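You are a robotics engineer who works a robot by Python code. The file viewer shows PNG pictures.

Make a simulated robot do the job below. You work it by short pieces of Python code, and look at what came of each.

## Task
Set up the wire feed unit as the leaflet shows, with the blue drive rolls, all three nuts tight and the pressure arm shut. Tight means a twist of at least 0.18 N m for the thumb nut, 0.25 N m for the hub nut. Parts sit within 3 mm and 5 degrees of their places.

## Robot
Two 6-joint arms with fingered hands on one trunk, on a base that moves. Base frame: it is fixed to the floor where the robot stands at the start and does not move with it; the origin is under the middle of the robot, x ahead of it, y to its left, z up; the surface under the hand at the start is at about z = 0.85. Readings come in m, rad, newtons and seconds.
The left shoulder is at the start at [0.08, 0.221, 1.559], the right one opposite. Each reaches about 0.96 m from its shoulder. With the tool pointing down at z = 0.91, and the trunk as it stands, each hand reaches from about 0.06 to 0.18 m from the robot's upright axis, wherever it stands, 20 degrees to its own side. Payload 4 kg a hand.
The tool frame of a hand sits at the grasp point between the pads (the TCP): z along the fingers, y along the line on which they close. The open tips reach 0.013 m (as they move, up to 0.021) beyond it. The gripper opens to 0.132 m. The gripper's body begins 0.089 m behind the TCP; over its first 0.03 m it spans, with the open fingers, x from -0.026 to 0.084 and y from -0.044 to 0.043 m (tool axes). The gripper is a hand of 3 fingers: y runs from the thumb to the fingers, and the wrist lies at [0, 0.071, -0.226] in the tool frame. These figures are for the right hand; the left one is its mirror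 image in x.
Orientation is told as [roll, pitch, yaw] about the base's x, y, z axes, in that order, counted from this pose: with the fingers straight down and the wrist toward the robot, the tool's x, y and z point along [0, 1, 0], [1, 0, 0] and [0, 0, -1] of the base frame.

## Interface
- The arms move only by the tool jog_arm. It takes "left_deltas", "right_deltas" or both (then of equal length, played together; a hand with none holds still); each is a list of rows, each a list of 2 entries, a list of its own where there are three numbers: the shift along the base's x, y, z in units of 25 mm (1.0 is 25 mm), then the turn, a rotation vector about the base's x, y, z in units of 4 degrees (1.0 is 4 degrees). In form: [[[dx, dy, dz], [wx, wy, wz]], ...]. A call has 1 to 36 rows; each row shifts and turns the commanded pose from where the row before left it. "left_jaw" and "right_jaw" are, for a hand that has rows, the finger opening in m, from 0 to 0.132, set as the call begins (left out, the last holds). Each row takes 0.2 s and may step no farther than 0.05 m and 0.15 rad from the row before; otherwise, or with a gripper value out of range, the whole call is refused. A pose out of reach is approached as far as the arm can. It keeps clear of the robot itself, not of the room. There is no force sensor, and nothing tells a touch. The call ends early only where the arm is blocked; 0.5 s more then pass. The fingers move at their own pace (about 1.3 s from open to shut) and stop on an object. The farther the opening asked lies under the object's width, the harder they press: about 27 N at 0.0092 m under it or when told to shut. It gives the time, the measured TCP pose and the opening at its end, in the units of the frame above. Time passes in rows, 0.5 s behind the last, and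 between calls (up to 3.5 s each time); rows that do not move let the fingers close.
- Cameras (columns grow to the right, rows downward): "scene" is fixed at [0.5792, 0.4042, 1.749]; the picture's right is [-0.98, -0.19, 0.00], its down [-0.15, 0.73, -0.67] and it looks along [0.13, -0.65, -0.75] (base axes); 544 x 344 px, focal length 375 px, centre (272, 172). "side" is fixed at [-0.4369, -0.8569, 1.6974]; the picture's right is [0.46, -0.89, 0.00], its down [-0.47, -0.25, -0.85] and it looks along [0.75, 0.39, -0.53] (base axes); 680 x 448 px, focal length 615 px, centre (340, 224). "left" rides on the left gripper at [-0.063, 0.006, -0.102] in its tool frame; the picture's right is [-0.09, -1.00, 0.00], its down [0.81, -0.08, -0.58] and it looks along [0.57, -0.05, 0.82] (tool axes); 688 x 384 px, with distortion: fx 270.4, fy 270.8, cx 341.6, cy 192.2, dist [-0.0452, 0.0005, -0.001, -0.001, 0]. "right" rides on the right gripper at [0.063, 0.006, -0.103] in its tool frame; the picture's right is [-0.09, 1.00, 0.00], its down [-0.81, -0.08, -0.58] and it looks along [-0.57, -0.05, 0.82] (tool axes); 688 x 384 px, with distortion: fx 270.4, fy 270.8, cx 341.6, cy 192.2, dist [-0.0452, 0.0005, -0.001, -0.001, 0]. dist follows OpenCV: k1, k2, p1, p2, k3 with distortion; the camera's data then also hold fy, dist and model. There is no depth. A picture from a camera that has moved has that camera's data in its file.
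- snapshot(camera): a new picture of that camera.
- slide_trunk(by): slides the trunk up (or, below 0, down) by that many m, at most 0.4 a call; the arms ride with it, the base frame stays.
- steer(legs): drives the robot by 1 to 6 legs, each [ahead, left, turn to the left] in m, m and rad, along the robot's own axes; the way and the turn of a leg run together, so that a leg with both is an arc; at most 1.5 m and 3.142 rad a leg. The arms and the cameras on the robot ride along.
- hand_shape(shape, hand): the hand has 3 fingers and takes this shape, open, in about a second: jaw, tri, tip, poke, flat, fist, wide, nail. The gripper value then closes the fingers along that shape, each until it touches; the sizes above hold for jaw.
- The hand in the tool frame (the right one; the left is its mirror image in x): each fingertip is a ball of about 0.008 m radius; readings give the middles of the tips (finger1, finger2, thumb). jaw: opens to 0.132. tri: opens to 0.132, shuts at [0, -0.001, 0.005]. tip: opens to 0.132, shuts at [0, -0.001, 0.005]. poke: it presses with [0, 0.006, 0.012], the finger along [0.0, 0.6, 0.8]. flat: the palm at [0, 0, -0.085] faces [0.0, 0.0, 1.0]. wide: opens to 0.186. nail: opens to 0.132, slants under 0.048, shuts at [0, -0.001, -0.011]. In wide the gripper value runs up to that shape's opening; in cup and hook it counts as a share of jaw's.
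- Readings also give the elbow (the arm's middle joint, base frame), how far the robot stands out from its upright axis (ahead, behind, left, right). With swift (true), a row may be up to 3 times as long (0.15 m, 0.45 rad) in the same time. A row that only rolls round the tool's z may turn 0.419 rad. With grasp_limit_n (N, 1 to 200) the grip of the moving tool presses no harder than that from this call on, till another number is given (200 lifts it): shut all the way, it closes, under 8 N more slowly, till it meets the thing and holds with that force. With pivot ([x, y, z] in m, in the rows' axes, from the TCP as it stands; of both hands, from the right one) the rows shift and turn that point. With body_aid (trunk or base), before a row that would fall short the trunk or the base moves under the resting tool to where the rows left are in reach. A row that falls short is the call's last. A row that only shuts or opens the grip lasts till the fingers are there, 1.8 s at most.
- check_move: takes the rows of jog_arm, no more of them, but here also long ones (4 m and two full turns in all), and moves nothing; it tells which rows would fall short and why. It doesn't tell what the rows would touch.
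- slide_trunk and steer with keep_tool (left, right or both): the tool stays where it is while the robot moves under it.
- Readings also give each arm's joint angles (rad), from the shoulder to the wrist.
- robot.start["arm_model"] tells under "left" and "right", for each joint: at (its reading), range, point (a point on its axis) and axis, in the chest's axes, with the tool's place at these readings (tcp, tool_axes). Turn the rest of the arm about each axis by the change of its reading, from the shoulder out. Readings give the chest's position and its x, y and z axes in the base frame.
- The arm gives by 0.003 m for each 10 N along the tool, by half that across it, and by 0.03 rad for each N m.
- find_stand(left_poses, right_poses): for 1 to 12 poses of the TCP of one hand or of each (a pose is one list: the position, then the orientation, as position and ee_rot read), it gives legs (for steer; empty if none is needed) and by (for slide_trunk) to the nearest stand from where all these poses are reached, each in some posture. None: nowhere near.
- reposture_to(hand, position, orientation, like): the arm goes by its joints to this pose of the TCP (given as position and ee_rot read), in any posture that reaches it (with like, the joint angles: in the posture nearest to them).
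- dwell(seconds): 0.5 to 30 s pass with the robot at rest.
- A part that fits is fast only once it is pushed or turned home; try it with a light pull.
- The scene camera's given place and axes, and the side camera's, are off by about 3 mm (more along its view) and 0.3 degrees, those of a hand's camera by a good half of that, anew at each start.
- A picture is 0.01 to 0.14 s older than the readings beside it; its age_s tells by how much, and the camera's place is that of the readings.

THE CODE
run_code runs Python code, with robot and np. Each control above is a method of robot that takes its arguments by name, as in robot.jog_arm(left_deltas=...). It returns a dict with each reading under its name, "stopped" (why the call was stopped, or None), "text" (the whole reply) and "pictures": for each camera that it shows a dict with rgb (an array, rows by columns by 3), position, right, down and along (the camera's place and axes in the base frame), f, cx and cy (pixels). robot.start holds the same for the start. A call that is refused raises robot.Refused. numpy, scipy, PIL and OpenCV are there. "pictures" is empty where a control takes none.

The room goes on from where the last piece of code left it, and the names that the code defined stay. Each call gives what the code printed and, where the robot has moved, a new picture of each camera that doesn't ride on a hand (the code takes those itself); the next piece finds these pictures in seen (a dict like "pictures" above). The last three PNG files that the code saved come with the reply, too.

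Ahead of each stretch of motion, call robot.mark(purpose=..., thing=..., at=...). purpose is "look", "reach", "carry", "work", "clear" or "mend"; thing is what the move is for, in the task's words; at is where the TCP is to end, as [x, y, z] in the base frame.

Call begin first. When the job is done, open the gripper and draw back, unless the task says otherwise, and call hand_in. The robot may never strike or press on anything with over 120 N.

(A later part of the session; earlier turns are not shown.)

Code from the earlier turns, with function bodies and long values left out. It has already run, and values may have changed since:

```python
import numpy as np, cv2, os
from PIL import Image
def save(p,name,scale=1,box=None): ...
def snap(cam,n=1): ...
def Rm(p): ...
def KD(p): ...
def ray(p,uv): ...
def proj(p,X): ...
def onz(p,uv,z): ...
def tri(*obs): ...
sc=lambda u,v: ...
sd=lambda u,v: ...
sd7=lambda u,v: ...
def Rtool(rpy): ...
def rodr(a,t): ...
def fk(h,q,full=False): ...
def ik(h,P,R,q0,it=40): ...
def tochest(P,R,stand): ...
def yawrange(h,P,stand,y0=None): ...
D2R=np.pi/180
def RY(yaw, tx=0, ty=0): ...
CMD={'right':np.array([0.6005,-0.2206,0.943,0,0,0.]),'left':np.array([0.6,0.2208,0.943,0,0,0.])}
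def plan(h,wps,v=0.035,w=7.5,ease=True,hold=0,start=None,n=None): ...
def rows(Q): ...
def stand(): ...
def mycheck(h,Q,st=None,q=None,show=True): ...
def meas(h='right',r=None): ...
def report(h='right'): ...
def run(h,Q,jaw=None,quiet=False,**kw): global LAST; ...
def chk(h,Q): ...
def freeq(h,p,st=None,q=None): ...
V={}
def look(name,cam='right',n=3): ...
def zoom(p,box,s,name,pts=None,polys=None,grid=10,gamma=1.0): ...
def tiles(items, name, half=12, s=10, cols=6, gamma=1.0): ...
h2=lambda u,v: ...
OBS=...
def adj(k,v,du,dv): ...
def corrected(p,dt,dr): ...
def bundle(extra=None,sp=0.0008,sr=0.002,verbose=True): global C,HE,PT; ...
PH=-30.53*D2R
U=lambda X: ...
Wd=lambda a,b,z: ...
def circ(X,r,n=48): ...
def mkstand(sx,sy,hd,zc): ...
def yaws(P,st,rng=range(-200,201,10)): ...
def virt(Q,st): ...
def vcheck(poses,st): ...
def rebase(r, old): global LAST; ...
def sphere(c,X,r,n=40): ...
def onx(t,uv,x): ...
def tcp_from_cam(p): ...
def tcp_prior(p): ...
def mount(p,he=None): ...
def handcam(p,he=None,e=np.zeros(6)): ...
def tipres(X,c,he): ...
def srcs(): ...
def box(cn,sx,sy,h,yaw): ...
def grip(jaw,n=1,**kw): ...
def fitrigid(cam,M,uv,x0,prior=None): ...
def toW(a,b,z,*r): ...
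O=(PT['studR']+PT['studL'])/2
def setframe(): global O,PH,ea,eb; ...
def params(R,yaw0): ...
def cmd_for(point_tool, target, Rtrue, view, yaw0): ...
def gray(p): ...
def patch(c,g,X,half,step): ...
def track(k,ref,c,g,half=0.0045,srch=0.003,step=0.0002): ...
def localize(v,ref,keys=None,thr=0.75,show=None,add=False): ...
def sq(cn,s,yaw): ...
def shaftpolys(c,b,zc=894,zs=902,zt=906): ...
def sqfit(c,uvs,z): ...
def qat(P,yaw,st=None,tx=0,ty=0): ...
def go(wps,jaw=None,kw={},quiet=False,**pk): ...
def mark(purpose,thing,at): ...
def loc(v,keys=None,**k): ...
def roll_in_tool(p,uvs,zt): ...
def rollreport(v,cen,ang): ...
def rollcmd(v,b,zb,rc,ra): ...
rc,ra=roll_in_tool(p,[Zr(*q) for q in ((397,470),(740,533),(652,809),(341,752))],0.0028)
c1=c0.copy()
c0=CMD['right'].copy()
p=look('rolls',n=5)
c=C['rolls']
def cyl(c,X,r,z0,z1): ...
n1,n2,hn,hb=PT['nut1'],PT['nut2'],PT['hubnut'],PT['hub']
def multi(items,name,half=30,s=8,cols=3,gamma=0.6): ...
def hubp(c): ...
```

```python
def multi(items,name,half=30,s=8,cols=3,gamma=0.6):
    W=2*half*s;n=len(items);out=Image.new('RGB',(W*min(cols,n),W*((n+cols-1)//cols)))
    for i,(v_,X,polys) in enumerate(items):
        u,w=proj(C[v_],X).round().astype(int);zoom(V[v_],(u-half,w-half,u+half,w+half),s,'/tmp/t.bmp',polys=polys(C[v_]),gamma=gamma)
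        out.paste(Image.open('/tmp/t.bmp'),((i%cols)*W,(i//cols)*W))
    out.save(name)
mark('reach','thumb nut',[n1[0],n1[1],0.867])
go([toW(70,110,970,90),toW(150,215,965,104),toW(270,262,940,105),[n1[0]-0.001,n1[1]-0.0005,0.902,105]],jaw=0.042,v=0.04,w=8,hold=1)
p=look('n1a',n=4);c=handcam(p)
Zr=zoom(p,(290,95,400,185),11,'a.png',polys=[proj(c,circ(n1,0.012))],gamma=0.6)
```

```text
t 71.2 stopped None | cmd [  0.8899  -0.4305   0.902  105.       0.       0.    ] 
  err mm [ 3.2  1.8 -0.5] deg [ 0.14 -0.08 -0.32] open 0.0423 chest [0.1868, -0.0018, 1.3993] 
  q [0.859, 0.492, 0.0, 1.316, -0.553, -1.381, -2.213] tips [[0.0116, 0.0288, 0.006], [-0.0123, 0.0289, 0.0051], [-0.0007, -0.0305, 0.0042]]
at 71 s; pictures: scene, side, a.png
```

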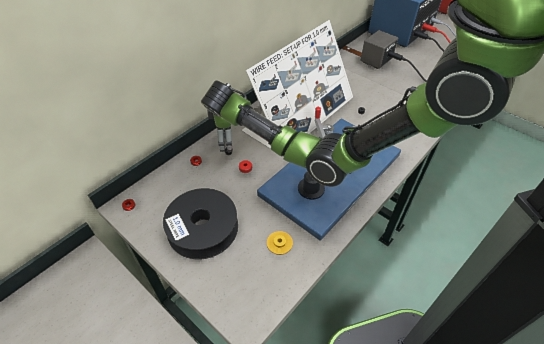

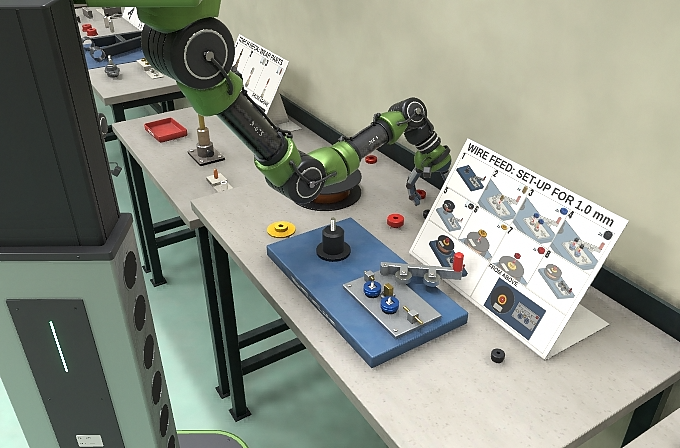

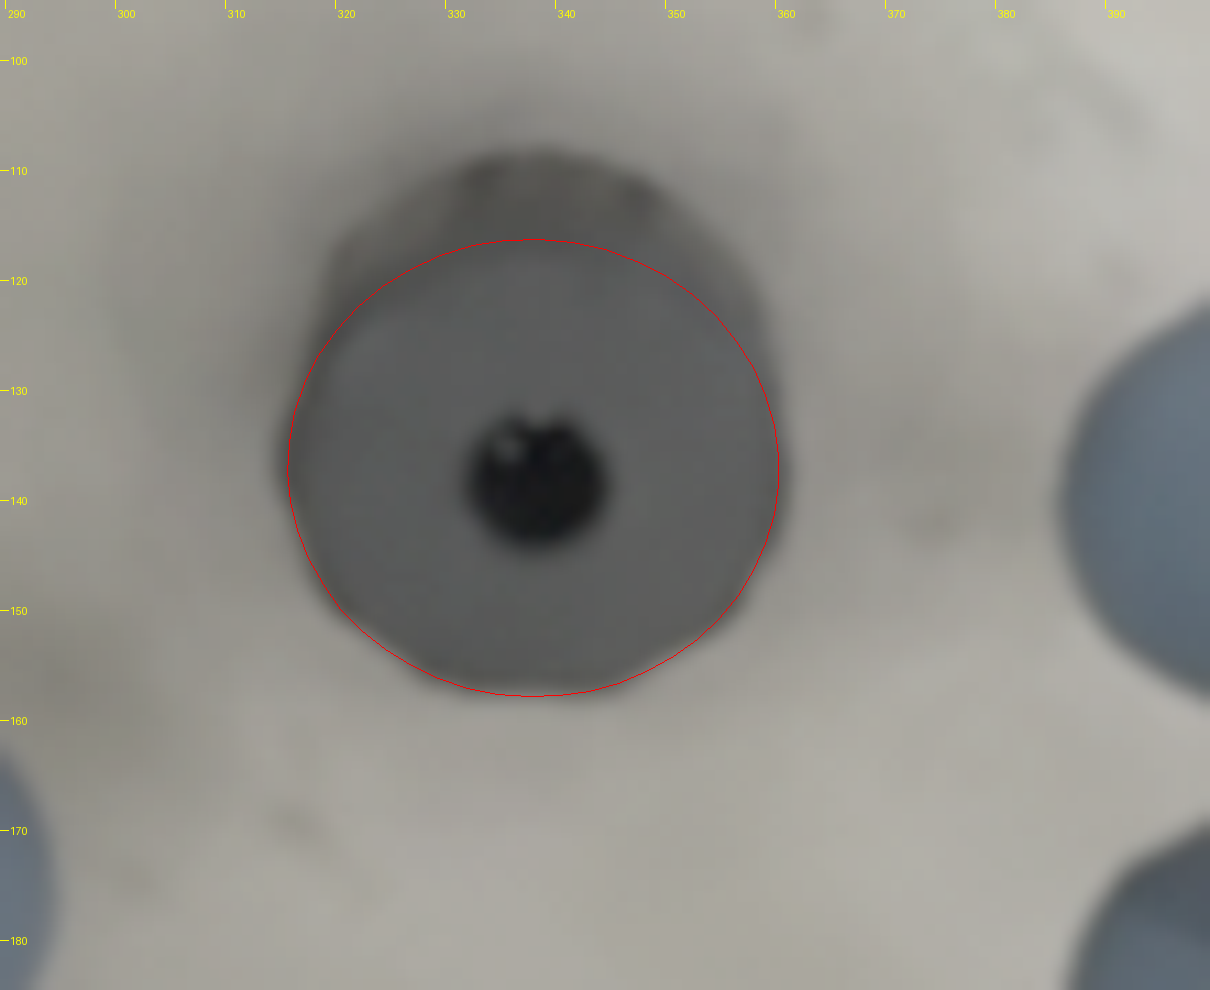

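```python
OBS['nut1']['n1a']=Zr(538,482);bundle(tipres,verbose=False);setframe();n1=PT['nut1']
P,R=C['n1a']['pose'];print(n1,'in tool',(n1-P)@R*1e3,'true-cmd',(P-CMD['right'][:3])*1e3)
c1=cmd_for(np.array([-0.0004,0.0016,0]),[n1[0],n1[1],0.8668],RY(105),'n1a',105);c0=c1.copy();c0[2]+=0.018
go([c0,c1],jaw=0.036,v=0.014,hold=1)
p=look('n1b',n=2)
def holepos(p,uv0,r=9,dark=True):
    g=gray(p);u0,v0=np.round(uv0).astype(int);s=6
    t=cv2.resize(g[v0-r:v0+r+1,u0-r:u0+r+1],None,fx=s,fy=s,interpolation=cv2.INTER_CUBIC)
    lo=np.percentile(t,5);hi=np.median(np.r_[t[0],t[-1],t[:,0],t[:,-1]]);m=(t<(lo+hi)/2).astype(np.uint8)
    cs,_=cv2.findContours(m,cv2.RETR_EXTERNAL,cv2.CHAIN_APPROX_NONE);h=cv2.convexHull(max(cs,key=cv2.contourArea));M=cv2.moments(h)
    return np.array([(M['m10']/M['m00']+.5)/s-.5+u0-r,(M['m01']/M['m00']+.5)/s-.5+v0-r])
uv=holepos(p,proj(mount(p),[0,0.0016,0]),r=12);print(uv,onz(mount(p),uv,0.0003)*1e3)
Zr=zoom(p,(270,120,420,220),8,'a.png',pts=[uv],gamma=0.6)
```

```text
HE mm [-1.26  0.11  1.28] deg [-0.12 -0.03  0.21] sd [0.5  0.38 0.88] [0.08 0.09 0.08] cost 62.8
after_guide [ 0.3 -0.6 -0.4] [ 0.05 -0.08 -0.27]
b1a [ 0.2 -0.1 -0.3] [-0.01  0.01 -0.01]
b2a [-0.  -0.4 -0.2] [-0.01  0.    0.  ]
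guide0 [-0.3  0.2 -0.3] [0.   0.03 0.04]
guide1 [-0.1  0.2  0.1] [0.02 0.   0.02]
n1a [-0.1 -0.2 -0. ] [-0.  0.  0.]
plate1 [ 0.1  0.1 -0.3] [-0.01  0.03  0.04]
pock1 [0.1 0.8 0.2] [-0.02 -0.01 -0.06]
pock2 [-0.2 -0.4 -0.3] [-0.03  0.06  0.08]
rL1 [0.6 0.4 0.8] [ 0.04 -0.11  0.02]
rR1 [0.4 0.  0.4] [-0.02  0.08 -0.02]
rolls [-0.8 -0.5  0. ] [-0.06  0.    0.04]
scene [-3.   4.2 -0.3] [0.15 0.11 0.02]
side [-0.2 -2.   1.5] [ 0.06  0.1  -0.19]
standA [0.2 1.1 0.4] [ 0.06 -0.07 -0.04]
start [-0.2 -0.5 -0.1] [ 0.05 -0.01 -0.03]
O [ 0.4744 -0.4802  0.    ] PH -30.472214133790338
[ 0.8909 -0.43    0.8667] in tool [ 2.2695 -1.2244 34.3127] true-cmd [ 2.8564  2.1932 -0.9472]
t 73.1 stopped None | cmd [  0.8881  -0.4338   0.8677 105.2587   0.1687   0.1131] 
  err mm [ 1.7  0.1 -0.4] deg [-0.18  0.01 -0.06] open 0.0356 chest [0.187, -0.0019, 1.3993] 
  q [0.866, 0.478, 0.0, 1.239, -0.565, -1.292, -2.176] tips [[0.0114, 0.0257, 0.0048], [-0.0126, 0.0258, 0.0054], [-0.0001, -0.0275, 0.0037]]
[347.7116 177.7485] [-1.8191  2.7923  0.3   ]
at 73 s; pictures: scene, side, a.png
```

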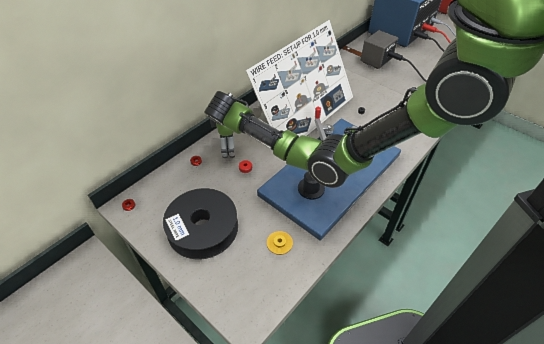

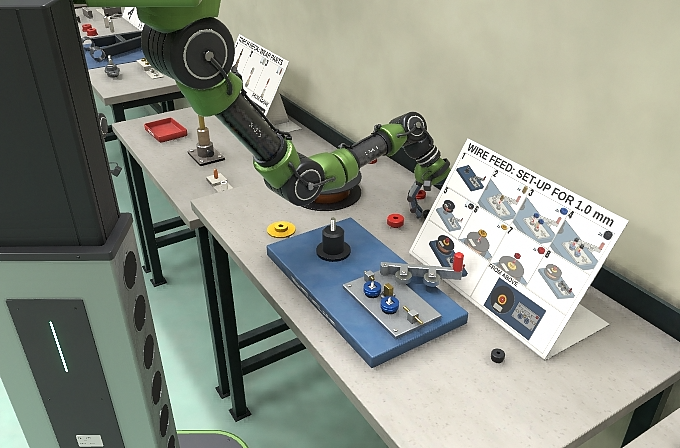

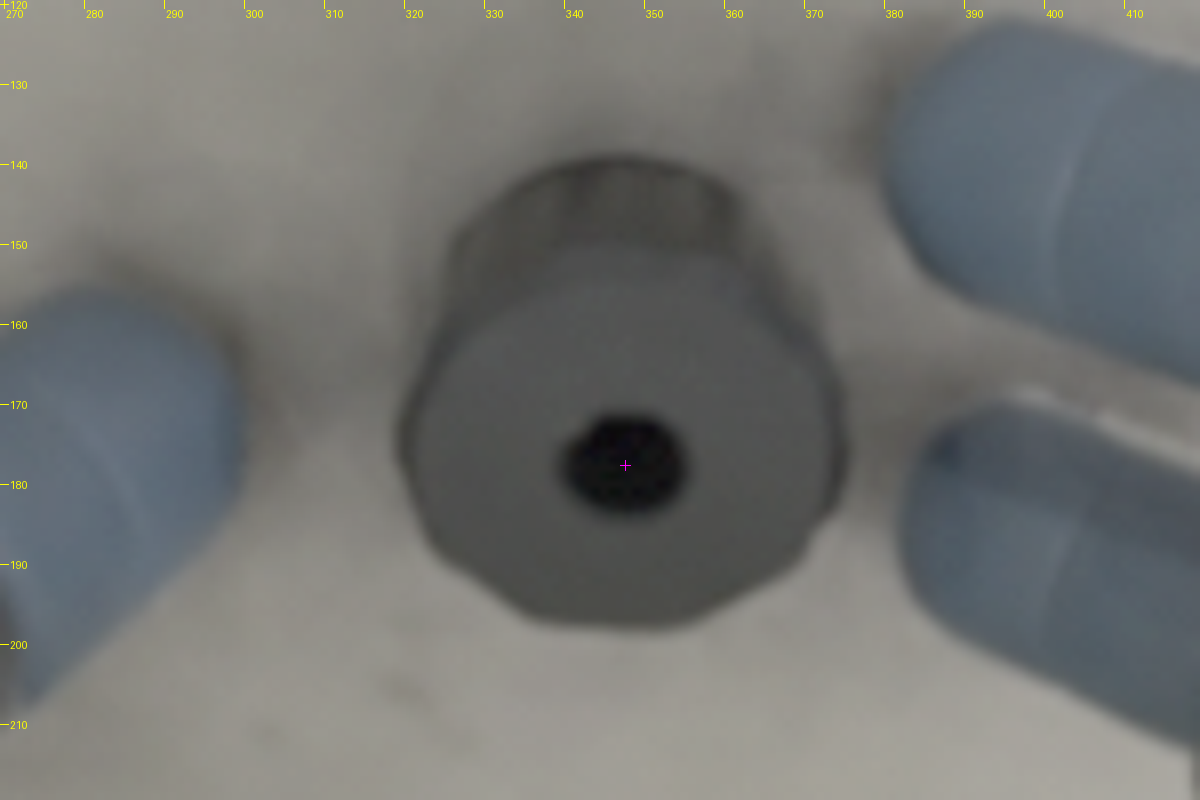

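```python
c1=CMD['right'].copy();c1[:3]+=RY(c1[3])@np.array([-0.0013,0.0012,0])
run('right',plan('right',[c1],hold=1),quiet=True)
grip(0.0,grasp_limit_n=12)
p=look('n1c',n=3)
uv=holepos(p,proj(mount(p),[0,0.0016,0]),r=12);print(uv,onz(mount(p),uv,0.0003)*1e3)
Zr=zoom(p,(270,120,420,220),8,'a.png',pts=[uv],gamma=0.6)
# stand for long strokes
for sy in (-0.01,-0.02,-0.03):
  for zc in (1.587,1.56):
    st=mkstand(0.35,sy,20,zc);print(np.round(st,3))
    for b in (30,-30):
        d=Wd(0,b,0)[:2]-[0.35,sy];ap=np.degrees(np.arctan2(d[1],d[0]))
        print('   ',b,round(np.linalg.norm(d),3),round(ap,1),[qat(Wd(0,b,z),ap,st)[0][[3,5]].round(2) for z in (927,938)],qat(Wd(0,b,930),ap-90,st)[0][0].round(2))
```

```text
t 75.4 stopped None | cmd [  0.889   -0.4323   0.8677 105.2587   0.1687   0.1131] 
  err mm [ 0.9 -1.   0.3] deg [-0.18  0.01 -0.06] open 0.0172 chest [0.1869, -0.0019, 1.3993] 
  q [0.862, 0.478, 0.0, 1.237, -0.567, -1.295, -2.175] tips [[0.0119, 0.0161, 0.0051], [-0.0115, 0.0166, 0.0045], [0.0002, -0.0172, 0.0035]]
[346.128  175.3344] [-0.507   2.2032  0.3   ]
[0.199 0.17  0.349 1.587]
    30 0.466 -72.6 [array([ 0.8, -2. ]), array([ 0.86, -2.05])] 1.77
    -30 0.508 -77.6 [array([ 0.24, -1.75]), array([ 0.42, -1.86])] 1.84
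[0.199 0.17  0.349 1.56 ]
    30 0.466 -72.6 [array([ 0.94, -2.11]), array([ 0.99, -2.15])] 1.77
    -30 0.508 -77.6 [array([ 0.59, -1.97]), array([ 0.68, -2.02])] 1.84
[0.199 0.16  0.349 1.587]
    30 0.456 -72.2 [array([ 0.86, -2.03]), array([ 0.92, -2.07])] 1.77
    -30 0.498 -77.3 [array([ 0.45, -1.85]), array([ 0.57, -1.93])] 1.84
[0.199 0.16  0.349 1.56 ]
    30 0.456 -72.2 [array([ 1.  , -2.13]), array([ 1.04, -2.17])] 1.77
    -30 0.498 -77.3 [array([ 0.7 , -2.01]), array([ 0.77, -2.06])] 1.84
[0.199 0.15  0.349 1.587]
    30 0.447 -71.8 [array([ 0.92, -2.05]), array([ 0.98, -2.09])] 1.76
    -30 0.488 -77.1 [array([ 0.59, -1.92]), array([ 0.68, -1.98])] 1.84
[0.199 0.15  0.349 1.56 ]
    30 0.447 -71.8 [array([ 1.05, -2.15]), array([ 1.09, -2.19])] 1.76
    -30 0.488 -77.1 [array([ 0.78, -2.05]), array([ 0.84, -2.09])] 1.84
at 75 s; pictures: scene, side, a.png
```

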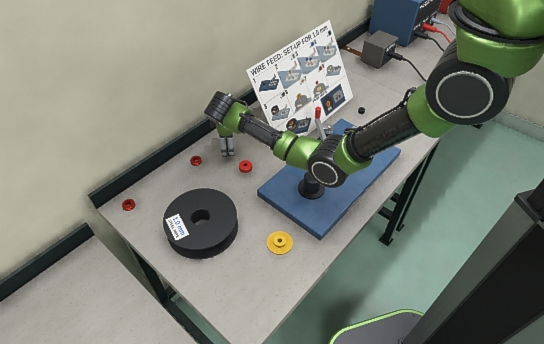

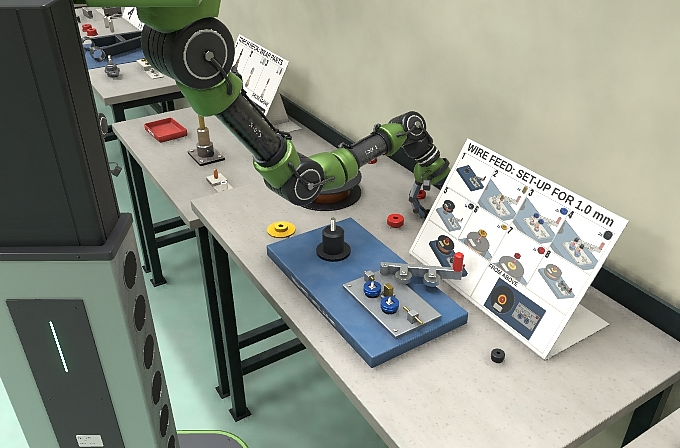

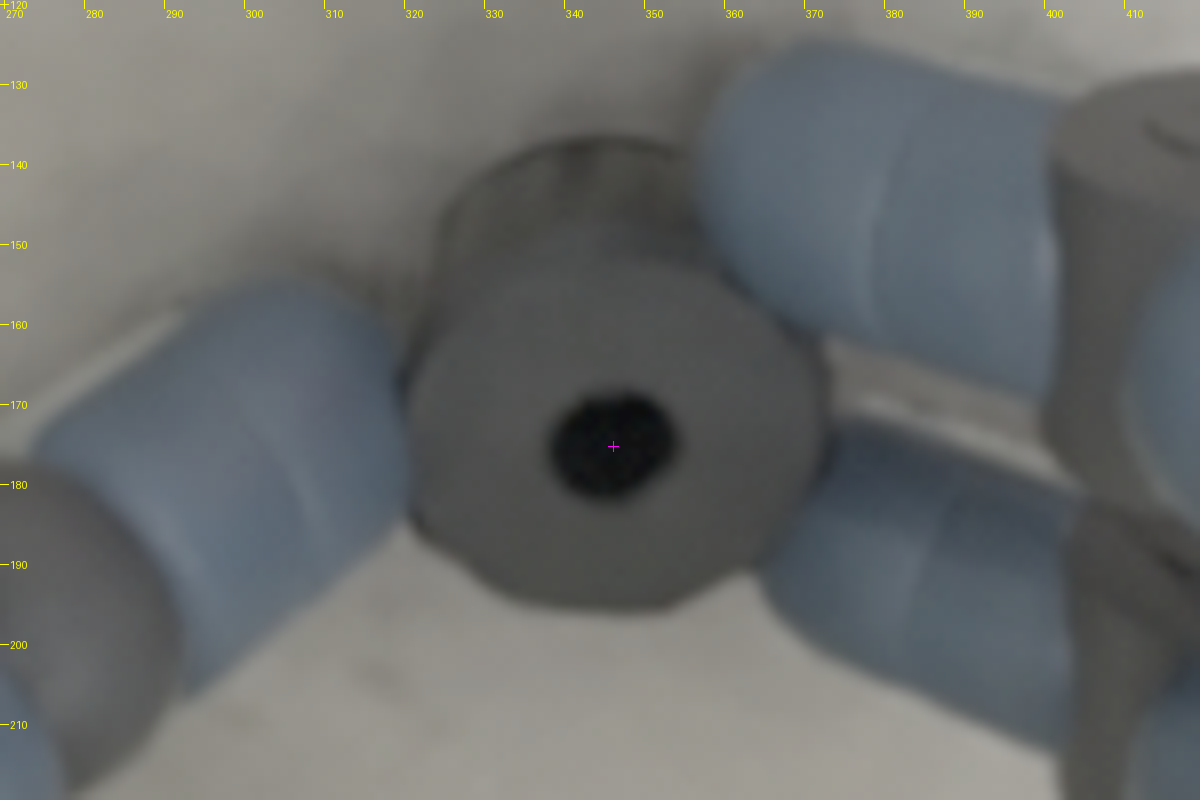

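```python
mark('carry','thumb nut',Wd(0,30,936))
c0=CMD['right'].copy();c0[2]+=0.02
go([c0,toW(235,255,905,105)],v=0.03)
r=robot.slide_trunk(by=0.187);LAST=r
for h in CMD: CMD[h][2]+=0.187
report();print(r['trunk travel left (down, up)'])
def shoulder():
    x,y,hd,zc=stand();return np.array([x,y,0])+rodr([0,0,1],hd)@np.array([0.0805,-0.2208,0])
print(shoulder(),stand())
for a_ in (-486,-490,-494,-498,-502):
    S=Wd(a_,0,0);st=mkstand(S[0],S[1],27.9,1.586)
    print(a_,[qat(Wd(0,30,z),-27,st)[0][[3,5]].round(2) for z in (925,930,938)])
```

```text
t 77.2 stopped None | cmd [  0.8063  -0.3796   0.905  105.       0.       0.    ] 
  err mm [1.8 1.4 0.2] deg [ 0.2  -0.07  0.14] open 0.0173 chest [0.1866, -0.0018, 1.3993] 
  q [0.824, 0.23, 0.0, 1.716, -0.555, -1.51, -2.264] tips [[0.0119, 0.0161, 0.0051], [-0.0115, 0.0166, 0.0045], [0.0002, -0.0172, 0.0035]]
t 79.8 stopped None | cmd [  0.8063  -0.3796   1.092  105.       0.       0.    ] 
  err mm [ 2.5  1.9 -0.9] deg [0.24 0.   0.14] open 0.0173 chest [0.186, -0.002, 1.5823] 
  q [0.824, 0.232, 0.0, 1.717, -0.555, -1.515, -2.265] tips [[0.0119, 0.0161, 0.0051], [-0.0115, 0.0166, 0.0045], [0.0002, -0.0172, 0.0035]]
[-0.838, 0.002]
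[ 0.3593 -0.1587  0.    ] (0.1848, -0.0012, 0.487, 1.5823)
-486 [array([ 0.6 , -1.92]), array([ 0.64, -1.95]), array([ 0.7 , -1.99])]
-490 [array([ 0.55, -1.9 ]), array([ 0.6 , -1.93]), array([ 0.66, -1.97])]
-494 [array([ 0.49, -1.87]), array([ 0.55, -1.9 ]), array([ 0.62, -1.95])]
-498 [array([ 0.42, -1.84]), array([ 0.49, -1.88]), array([ 0.57, -1.93])]
-502 [array([ 0.31, -1.78]), array([ 0.42, -1.84]), array([ 0.52, -1.91])]
at 80 s; pictures: scene, side
```

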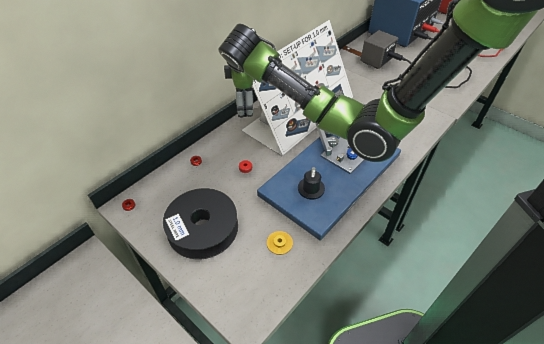

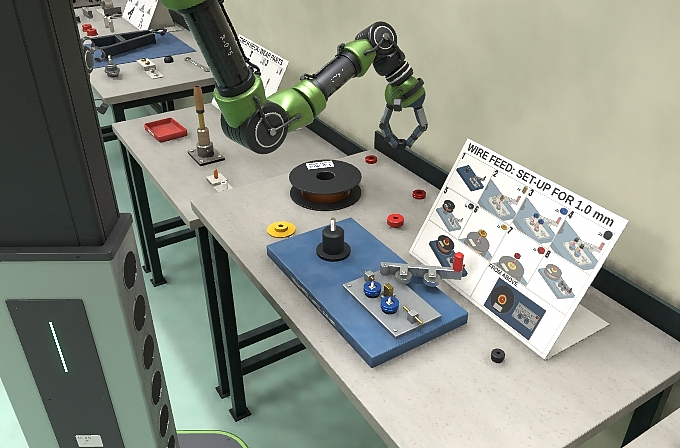

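```python
p=look('leaf1',n=4);save(p,'a.png',2)
S=Wd(-492,0,0);d=rodr([0,0,1],-stand()[2])@(S-shoulder());print(d)
x0=np.array(LAST['right_position']);off=CMD['right'][:3]-x0
r=robot.steer(legs=[[float(d[0]),float(d[1]),0.0]]);print(r['stopped'],r['robot x, y, heading'])
rebase(r,None);CMD['right'][:3]+=off;report();print(U(shoulder()))
p=look('leaf2',n=4);save(p,'b.png',2)
```

```text
[-0.3067  0.0809  0.    ]
None [-0.1197, -0.0747, 0.485]
t 82.5 stopped None | cmd [  0.5002  -0.4518   1.0939 105.4815   0.       0.    ] 
  err mm [ 2.5  1.9 -0.9] deg [ 0.32 -0.09 -0.  ] open 0.0173 chest [-0.12, -0.0742, 1.5838] 
  q [0.826, 0.232, 0.0, 1.721, -0.553, -1.515, -2.269] tips [[0.0119, 0.0161, 0.0051], [-0.0115, 0.0166, 0.0045], [0.0002, -0.0172, 0.0035]]
[-487.5734    0.5259    0.    ]
at 82 s; pictures: scene, side, a.png, b.png
```

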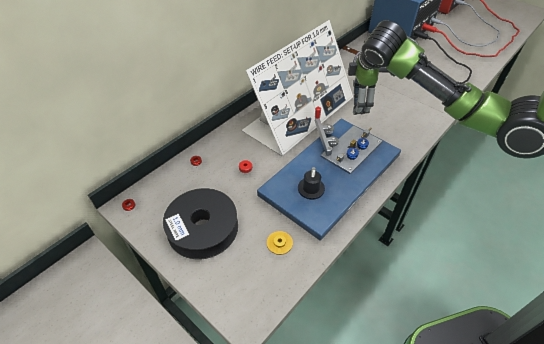

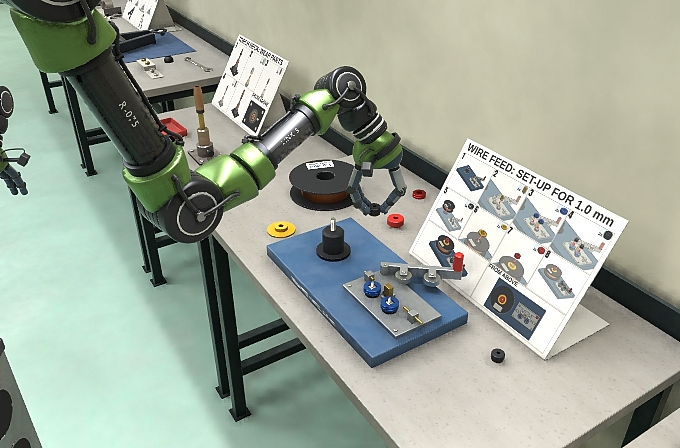

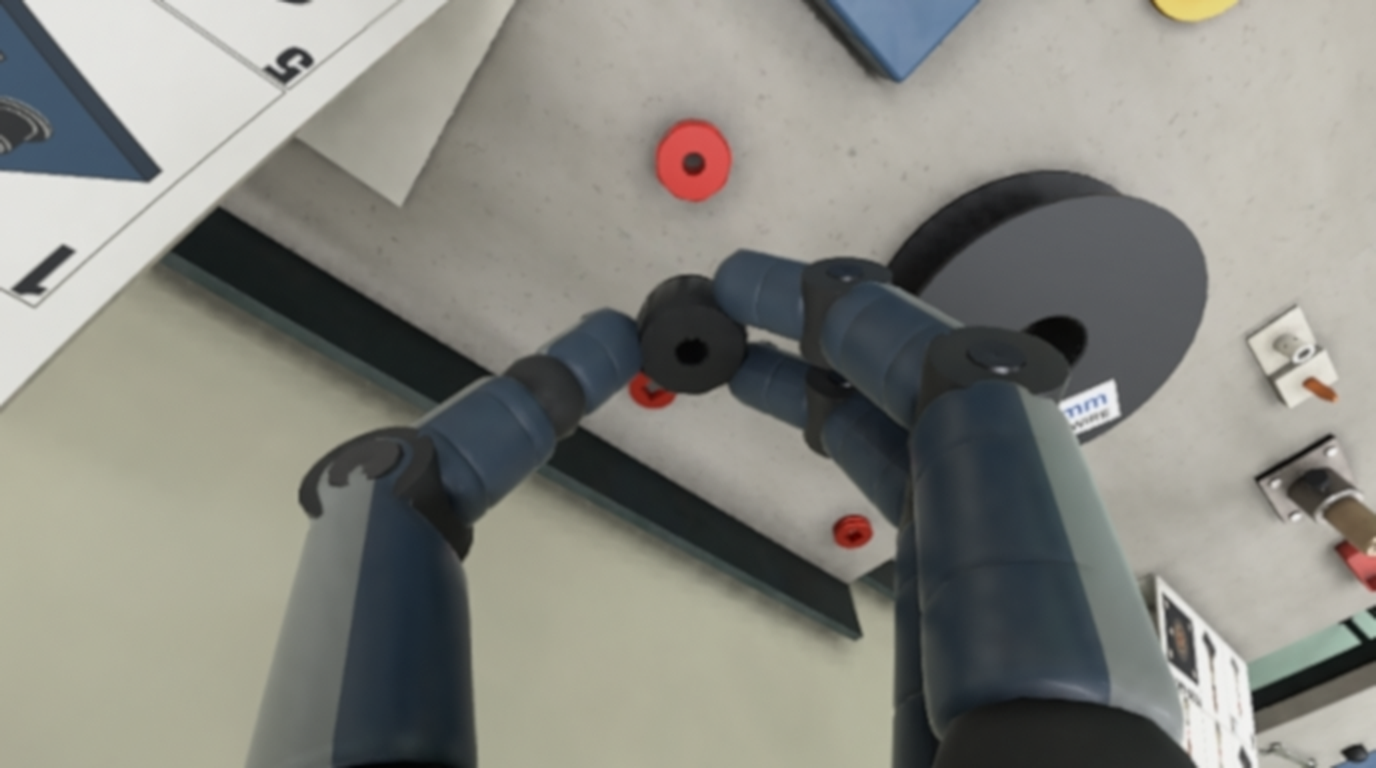

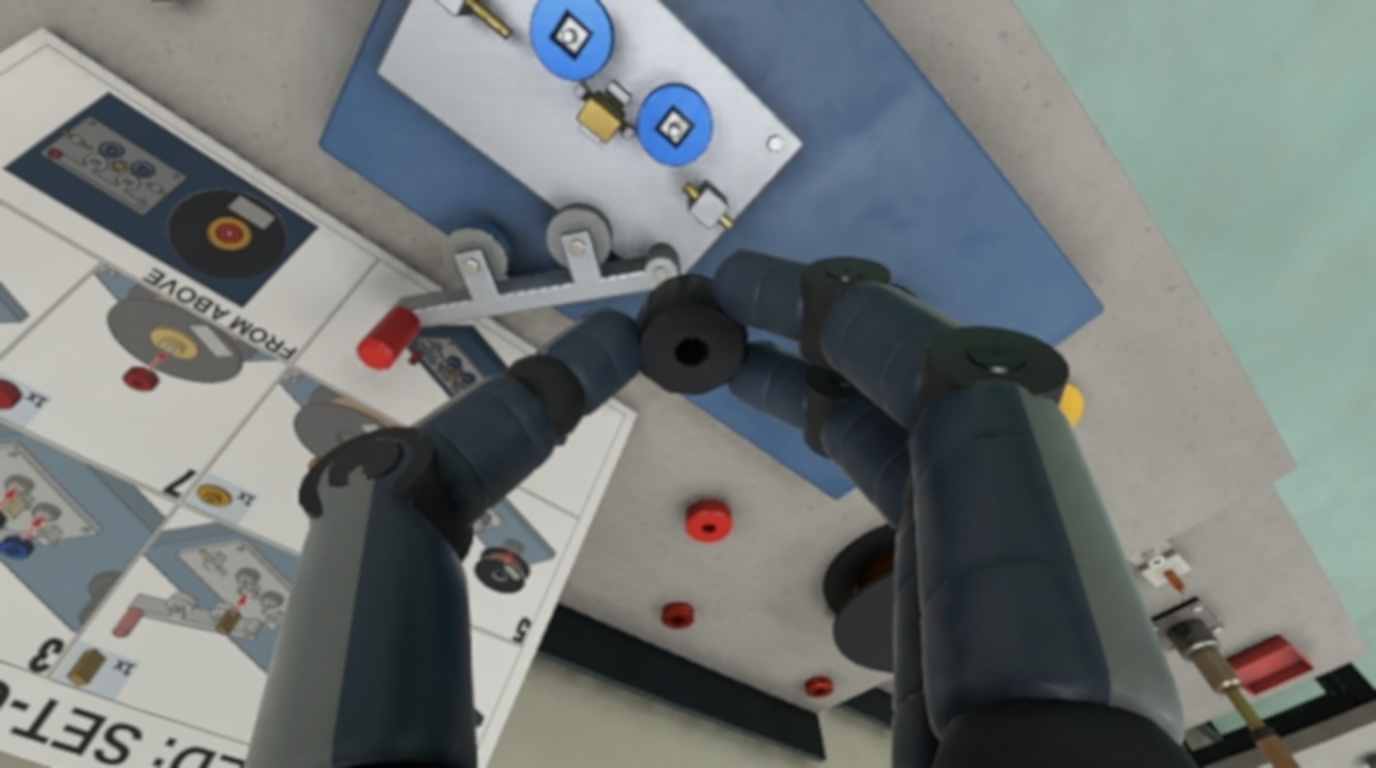

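```python
NT=np.array([-0.0005,0.0022,0.0003])   # nut top centre in the tool
def nutpose(b,ztop,yaw,off=np.zeros(3),nt=None):
    nt=NT if nt is None else nt
    return np.r_[Wd(0,b,ztop)-RY(yaw)@nt+off,yaw,0,0]
c1=nutpose(30,946,130,np.array([0,0,0.]));c0=c1.copy();c0[2]+=0.04;c0[3]=125
go([c0,c1],v=0.03,hold=1)
p=look('nL1',n=4);save(p,'a.png',2)
LM=['boltL','boltR','plFR','plFL','inTop','pinB','pinA','pivot','nut2','hubnut','knob','studR','hub','baFL']
def loc(v,keys=None,**k):
    return localize(v,['after_guide','pock2','pock1','plate1','start'],keys or LM,**k)
P,R=loc('nL1',show='c.png')
uv=holepos(p,proj(mount(p),NT),r=12);print(uv,onz(mount(p),uv,0.0003)*1e3,U(P+R@NT))
Q=np.array([CMD['right'],nutpose(30,935,130)]+[nutpose(30,935,y) for y in np.linspace(130,-185,15)[1:]]);print(robot.check_move(right_deltas=rows(Q))['text']);mycheck('right',Q)
```

```text
t 84.2 stopped None | cmd [  0.4907  -0.4564   0.9463 130.       0.       0.    ] 
  err mm [ 4.2  4.9 -2.1] deg [ 0.21  0.02 -0.11] open 0.0173 chest [-0.1172, -0.0729, 1.5841] 
  q [0.894, 0.126, 0.0, 1.424, -0.363, -0.941, -2.545] tips [[0.0119, 0.0161, 0.0051], [-0.0115, 0.0166, 0.0045], [0.0002, -0.0172, 0.0035]]
nL1 {'pinB': (0.95, 1.5), 'pinA': (0.9, 0.5), 'hubnut': (0.97, 0.4)}
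  true-cmd mm [ 3.7  3.8 -2.4] deg [ 0.32  0.01 -0.04] corr [ 0.1 -1.2  0.2]
[345.3192 175.7128] [-0.6667  1.8319  0.3   ] [  1.2429  35.1744 943.5741]
every row is in reach
right fingertips at the last pose, as now bent (base frame): [[0.478, -0.462, 0.928], [0.48, -0.438, 0.928], [0.512, -0.453, 0.929]]
[  0.491  -0.456   0.946 130.      0.      0.   ] [ 0.9   0.12  0.    1.42 -0.36 -0.94 -2.56] 0.0000
[  0.491  -0.456   0.935 130.      0.      0.   ] [ 0.9   0.13  0.    1.39 -0.37 -0.91 -2.54] 0.0000
[  0.49   -0.457   0.935 107.5     0.      0.   ] [ 0.85  0.18  0.    1.32 -0.6  -1.1  -2.07] 0.0000
[ 0.489 -0.457  0.935 85.     0.     0.   ] [ 0.82  0.25  0.    1.23 -0.7  -1.34 -1.7 ] 0.0000
[ 0.488 -0.456  0.935 62.5    0.     0.   ] [ 0.82  0.33  0.    1.11 -0.69 -1.56 -1.38] 0.0000
[ 0.488 -0.455  0.935 40.     0.     0.   ] [ 0.84  0.42  0.    0.97 -0.61 -1.75 -1.05] 0.0000
[ 0.487 -0.455  0.935 17.5    0.     0.   ] [ 0.87  0.5   0.    0.84 -0.45 -1.89 -0.71] 0.0000
[ 0.487 -0.454  0.935 -5.     0.     0.   ] [ 0.91  0.56  0.    0.74 -0.24 -1.96 -0.35] 0.0000
[  0.488  -0.453   0.935 -27.5     0.      0.   ] [ 0.96  0.58  0.    0.7   0.   -1.99  0.01] 0.0000
[  0.489  -0.452   0.935 -50.      0.      0.   ] [ 1.01  0.56  0.    0.74  0.24 -1.96  0.37] 0.0000
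[  0.489  -0.452   0.935 -72.5     0.      0.   ] [ 1.05  0.5   0.    0.84  0.45 -1.88  0.72] 0.0000
[  0.49   -0.452   0.935 -95.      0.      0.   ] [ 1.08  0.42  0.    0.97  0.6  -1.75  1.06] 0.0000
[   0.491   -0.453    0.935 -117.5      0.       0.   ] [ 1.1   0.33  0.    1.11  0.69 -1.56  1.39] 0.0000
[   0.492   -0.453    0.935 -140.       0.       0.   ] [ 1.1   0.25  0.    1.23  0.69 -1.33  1.71] 0.0000
[   0.492   -0.454    0.935 -162.5      0.       0.   ] [ 1.07  0.18  0.    1.32  0.59 -1.1   2.08] 0.0000
[   0.492   -0.455    0.935 -185.       0.       0.   ] [ 1.02  0.13  0.    1.39  0.36 -0.9   2.56] 0.0000
at 84 s; pictures: scene, side, a.png, c.png
```

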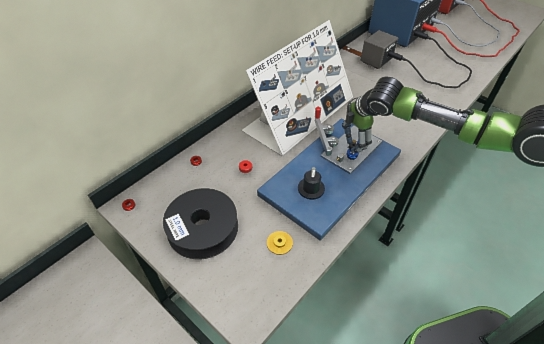

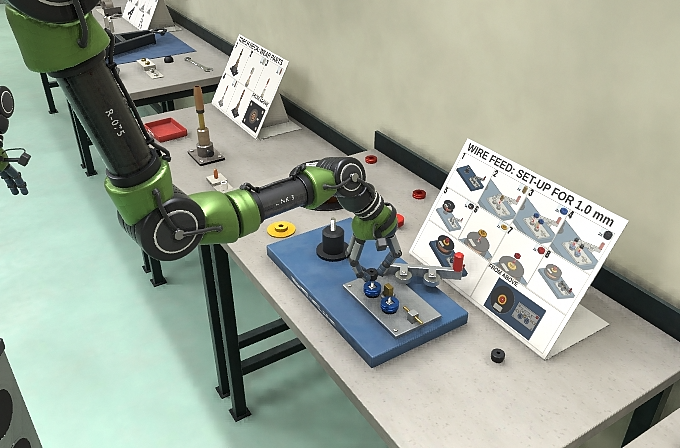

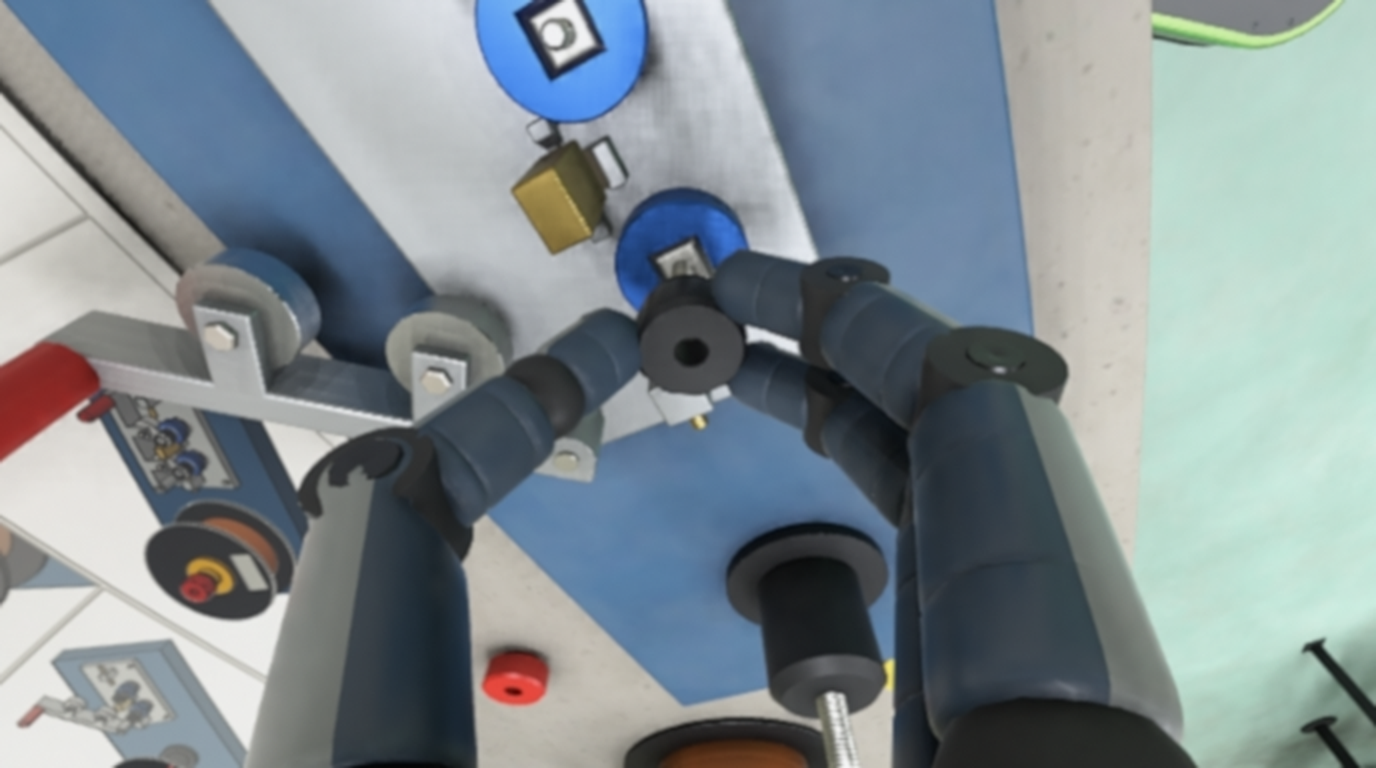

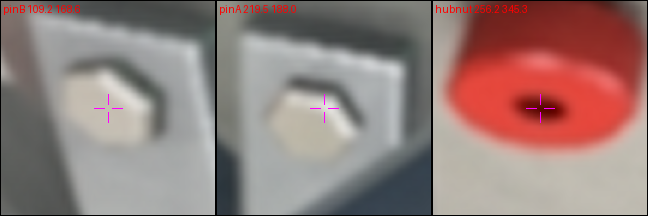

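```python
for k,uv in {'studR':h2(554,35),'pinB':h2(220,336),'pinA':h2(436,380),'pivot':h2(566,461),'hubnut':h2(514,691),'wallF':h2(606,163),'wallR':h2(539,130),'corner2':h2(685,706)}.items(): OBS[k]['nL1']=uv
for k,uv in {'studR':h2(570,35),'studL':h2(675,128),'pinB':h2(471,266),'pinA':h2(577,247),'pivot':h2(659,272),'hubnut':h2(709,528),'boltL':h2(775,144),'plFL':h2(803,145),'knob':h2(376,354),'inTop':h2(709,208),'baFL':h2(1103,308),'red2':h2(678,619),'red1':h2(819,689),'corner2':h2(839,498)}.items(): OBS[k]['leaf2']=uv
OBS['gTop']={'nL1':h2(553,210),'leaf2':h2(599,121),'rolls':h2(700,313),'after_guide':h2(647,273)}
OBS['studR']['rolls']=h2(613,234);OBS['pinA']['rolls']=h2(732,459)
it=[(k+':'+v_,V[v_],OBS[k][v_]) for v_ in ('nL1','leaf2') for k in OBS if v_ in OBS[k]]+[(k,V[v_],OBS[k][v_]) for k,v_ in (('gTop','rolls'),('gTop','after_guide'),('studR','rolls'),('pinA','rolls'))]
tiles(it,'a.png',half=15,s=7,cols=7)
Zn=zoom(p,(300,90,390,200),10,'b.png',gamma=0.6)
```

```text
at 84 s; pictures: a.png, b.png
```

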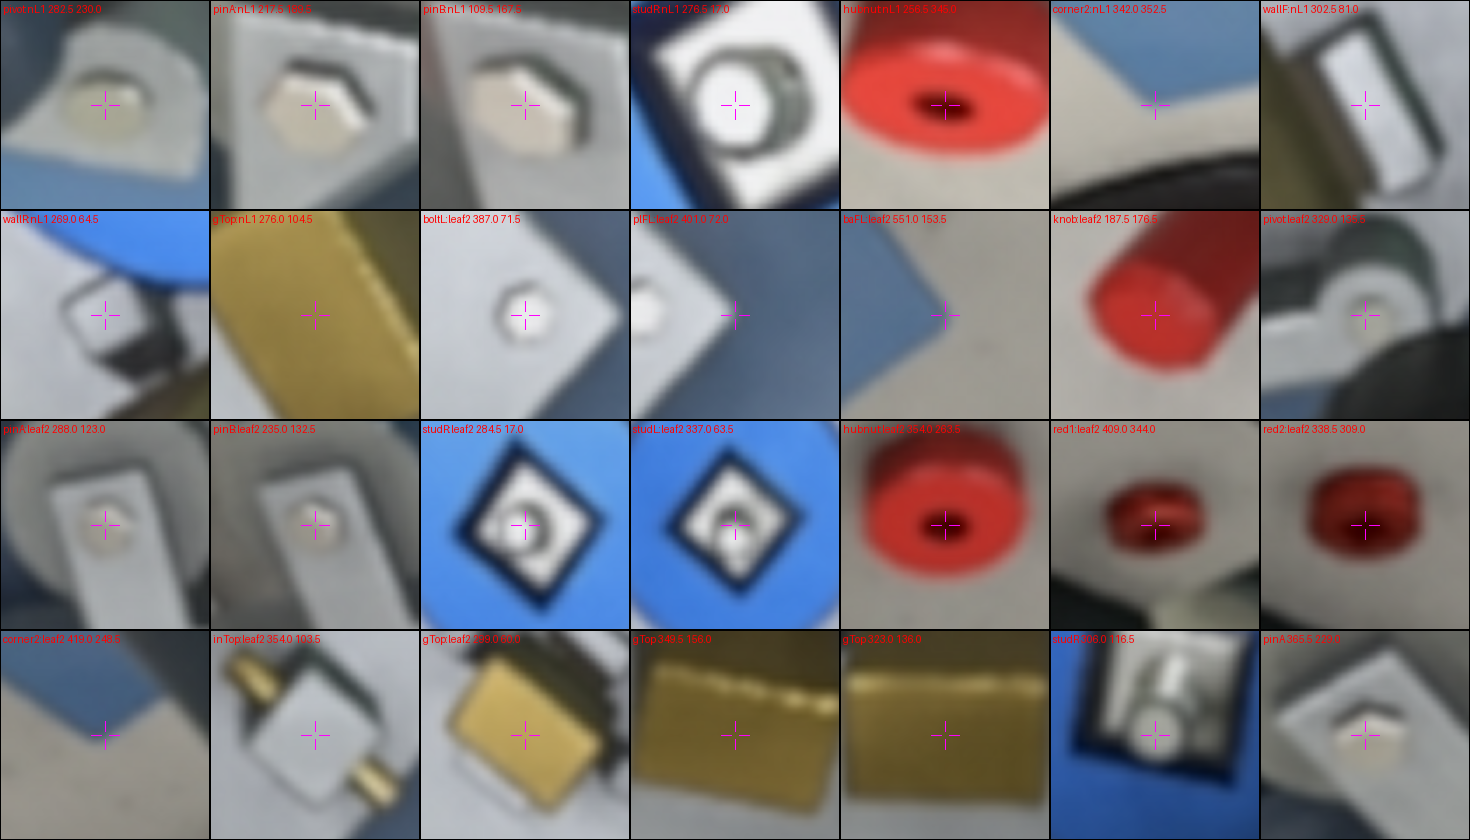

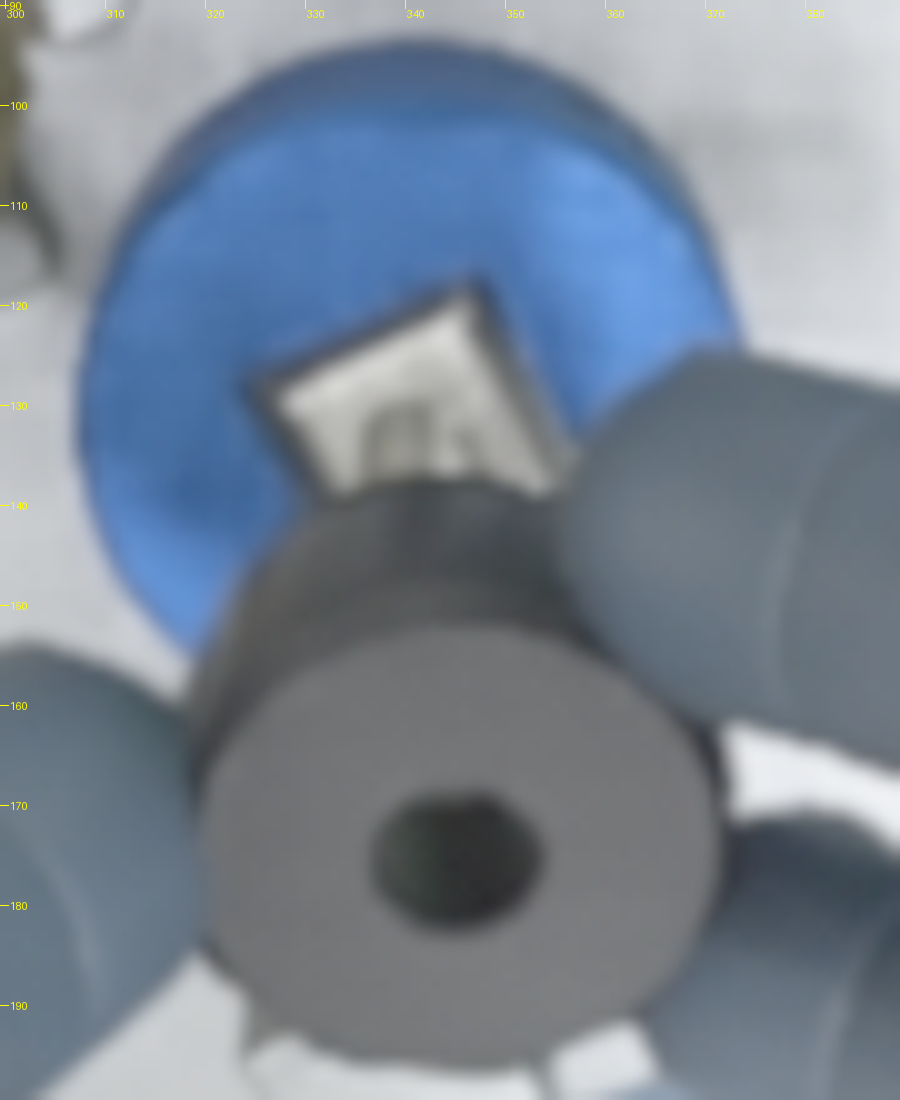

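```python
for k,d in {'pivot':(0,.7),'pinA':(0,.9),'pinB':(-.2,.8),'studR':(-.5,0),'hubnut':(-.4,.2),'corner2':(0,.7),'wallF':(-.4,.9),'wallR':(0,.3)}.items(): adj(k,'nL1',*d)
for k,d in {'boltL':(.3,0),'plFL':(.4,0),'baFL':(1.2,.3),'knob':(-.5,.5),'pivot':(.8,.6),'pinA':(0,.6),'pinB':(.1,.5),'studR':(-1,.5),'studL':(0,1.6),'hubnut':(0,.3),'red1':(-.4,1),'red2':(0,1.1),'corner2':(-.4,1.7),'inTop':(0,-.3)}.items(): adj(k,'leaf2',*d)
adj('pinA','rolls',.5,.6);del OBS['gTop']
bundle(tipres,verbose=False);setframe()
for k in ('studL','studR','pinA','pinB','pivot','hub'): print(k,U(PT[k]).round(1),{w:round(float(np.linalg.norm(proj(C[w],PT[k])-uv)),1) for w,uv in OBS[k].items()})
NT=onz(mount(p),Zn(457,862),0.0003);P,R=C['nL1']['pose'];print(NT*1e3,U(P+R@NT),U(P+R@(NT+[0,0,.016])),(P-CMD['right'][:3])*1e3)
c=C['nL1'];m=mount(p)
Zn=zoom(p,(300,90,390,200),10,'b.png',gamma=0.6,polys=[proj(c,sq(Wd(0,30,907.5),0.010,PH/D2R)),proj(c,circ(Wd(0,30,907.5),0.003)),proj(m,circ(NT+[0,0,.001],0.012)),proj(m,circ(NT+[0,0,.015],0.012))])
```

```text
HE mm [-1.28  0.29  1.21] deg [-0.12 -0.01  0.22] sd [0.43 0.36 0.85] [0.07 0.07 0.07] cost 83.0
after_guide [ 0.5 -0.6 -0.5] [ 0.06 -0.08 -0.28]
b1a [ 0.3 -0.1 -0.3] [-0.02  0.01 -0.02]
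b2a [ 0.  -0.3 -0.1] [-0.01 -0.    0.  ]
guide0 [-0.3  0.2 -0.3] [0.   0.03 0.03]
guide1 [-0.1  0.2  0.1] [0.01 0.01 0.01]
leaf2 [ 0.1  0.3 -0.3] [-0.03  0.02  0.05]
n1a [-0.  -0.1 -0. ] [-0.  0.  0.]
nL1 [-1.3 -0.5  0.5] [-0.02 -0.02 -0.  ]
plate1 [ 0.2 -0.1 -0.3] [0.04 0.01 0.06]
pock1 [0.2 0.8 0.1] [-0.02 -0.01 -0.06]
pock2 [-0.2 -0.3 -0.3] [-0.02  0.05  0.08]
rL1 [0.7 0.4 0.8] [ 0.05 -0.11  0.02]
rR1 [0.5 0.1 0.4] [-0.01  0.08 -0.02]
rolls [-0.6 -0.4 -0.1] [-0.07 -0.01  0.04]
scene [-3.3  3.3 -0.3] [0.18 0.1  0.02]
side [ 0.3 -1.6  1. ] [ 0.08  0.1  -0.2 ]
standA [0.3 1.  0.4] [ 0.05 -0.08 -0.06]
start [-0.2 -0.5  0. ] [ 0.03  0.01 -0.03]
O [ 0.4744 -0.48    0.    ] PH -30.491080258620983
studL [  0.1  30.  919.4] {'plate1': 0.3, 'side': 0.6, 'start': 0.5, 'pock1': 0.1, 'pock2': 0.3, 'after_guide': 0.5, 'leaf2': 0.3}
studR [ -0.1 -30.  920. ] {'plate1': 0.3, 'side': 0.4, 'pock1': 0.2, 'pock2': 0.1, 'after_guide': 0.3, 'rL1': 0.5, 'nL1': 0.4, 'leaf2': 0.1, 'rolls': 0.4}
pinA [ 77.4  27.  917.7] {'plate1': 0.3, 'side': 0.2, 'start': 0.4, 'after_guide': 2.1, 'nL1': 0.3, 'leaf2': 0.6, 'rolls': 0.3}
pinB [123.8 -11.2 917.7] {'plate1': 0.5, 'side': 0.4, 'pock1': 0.1, 'pock2': 0.0, 'after_guide': 0.1, 'rL1': 0.1, 'rR1': 0.4, 'rolls': 0.0, 'nL1': 0.3, 'leaf2': 0.3}
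pivot [ 60.6  70.7 916.9] {'plate1': 0.5, 'side': 0.5, 'start': 0.4, 'nL1': 0.3, 'leaf2': 0.3}
hub [ 18.7 214.8 970.9] {'side': 0.1, 'start': 0.1, 'scene': 0.5}
[-0.649   1.9605  0.3   ] [  0.0301  34.8319 943.8898] [  0.0054  34.9016 927.8899] [ 2.2393  4.4919 -2.1183]
at 84 s; pictures: b.png
```

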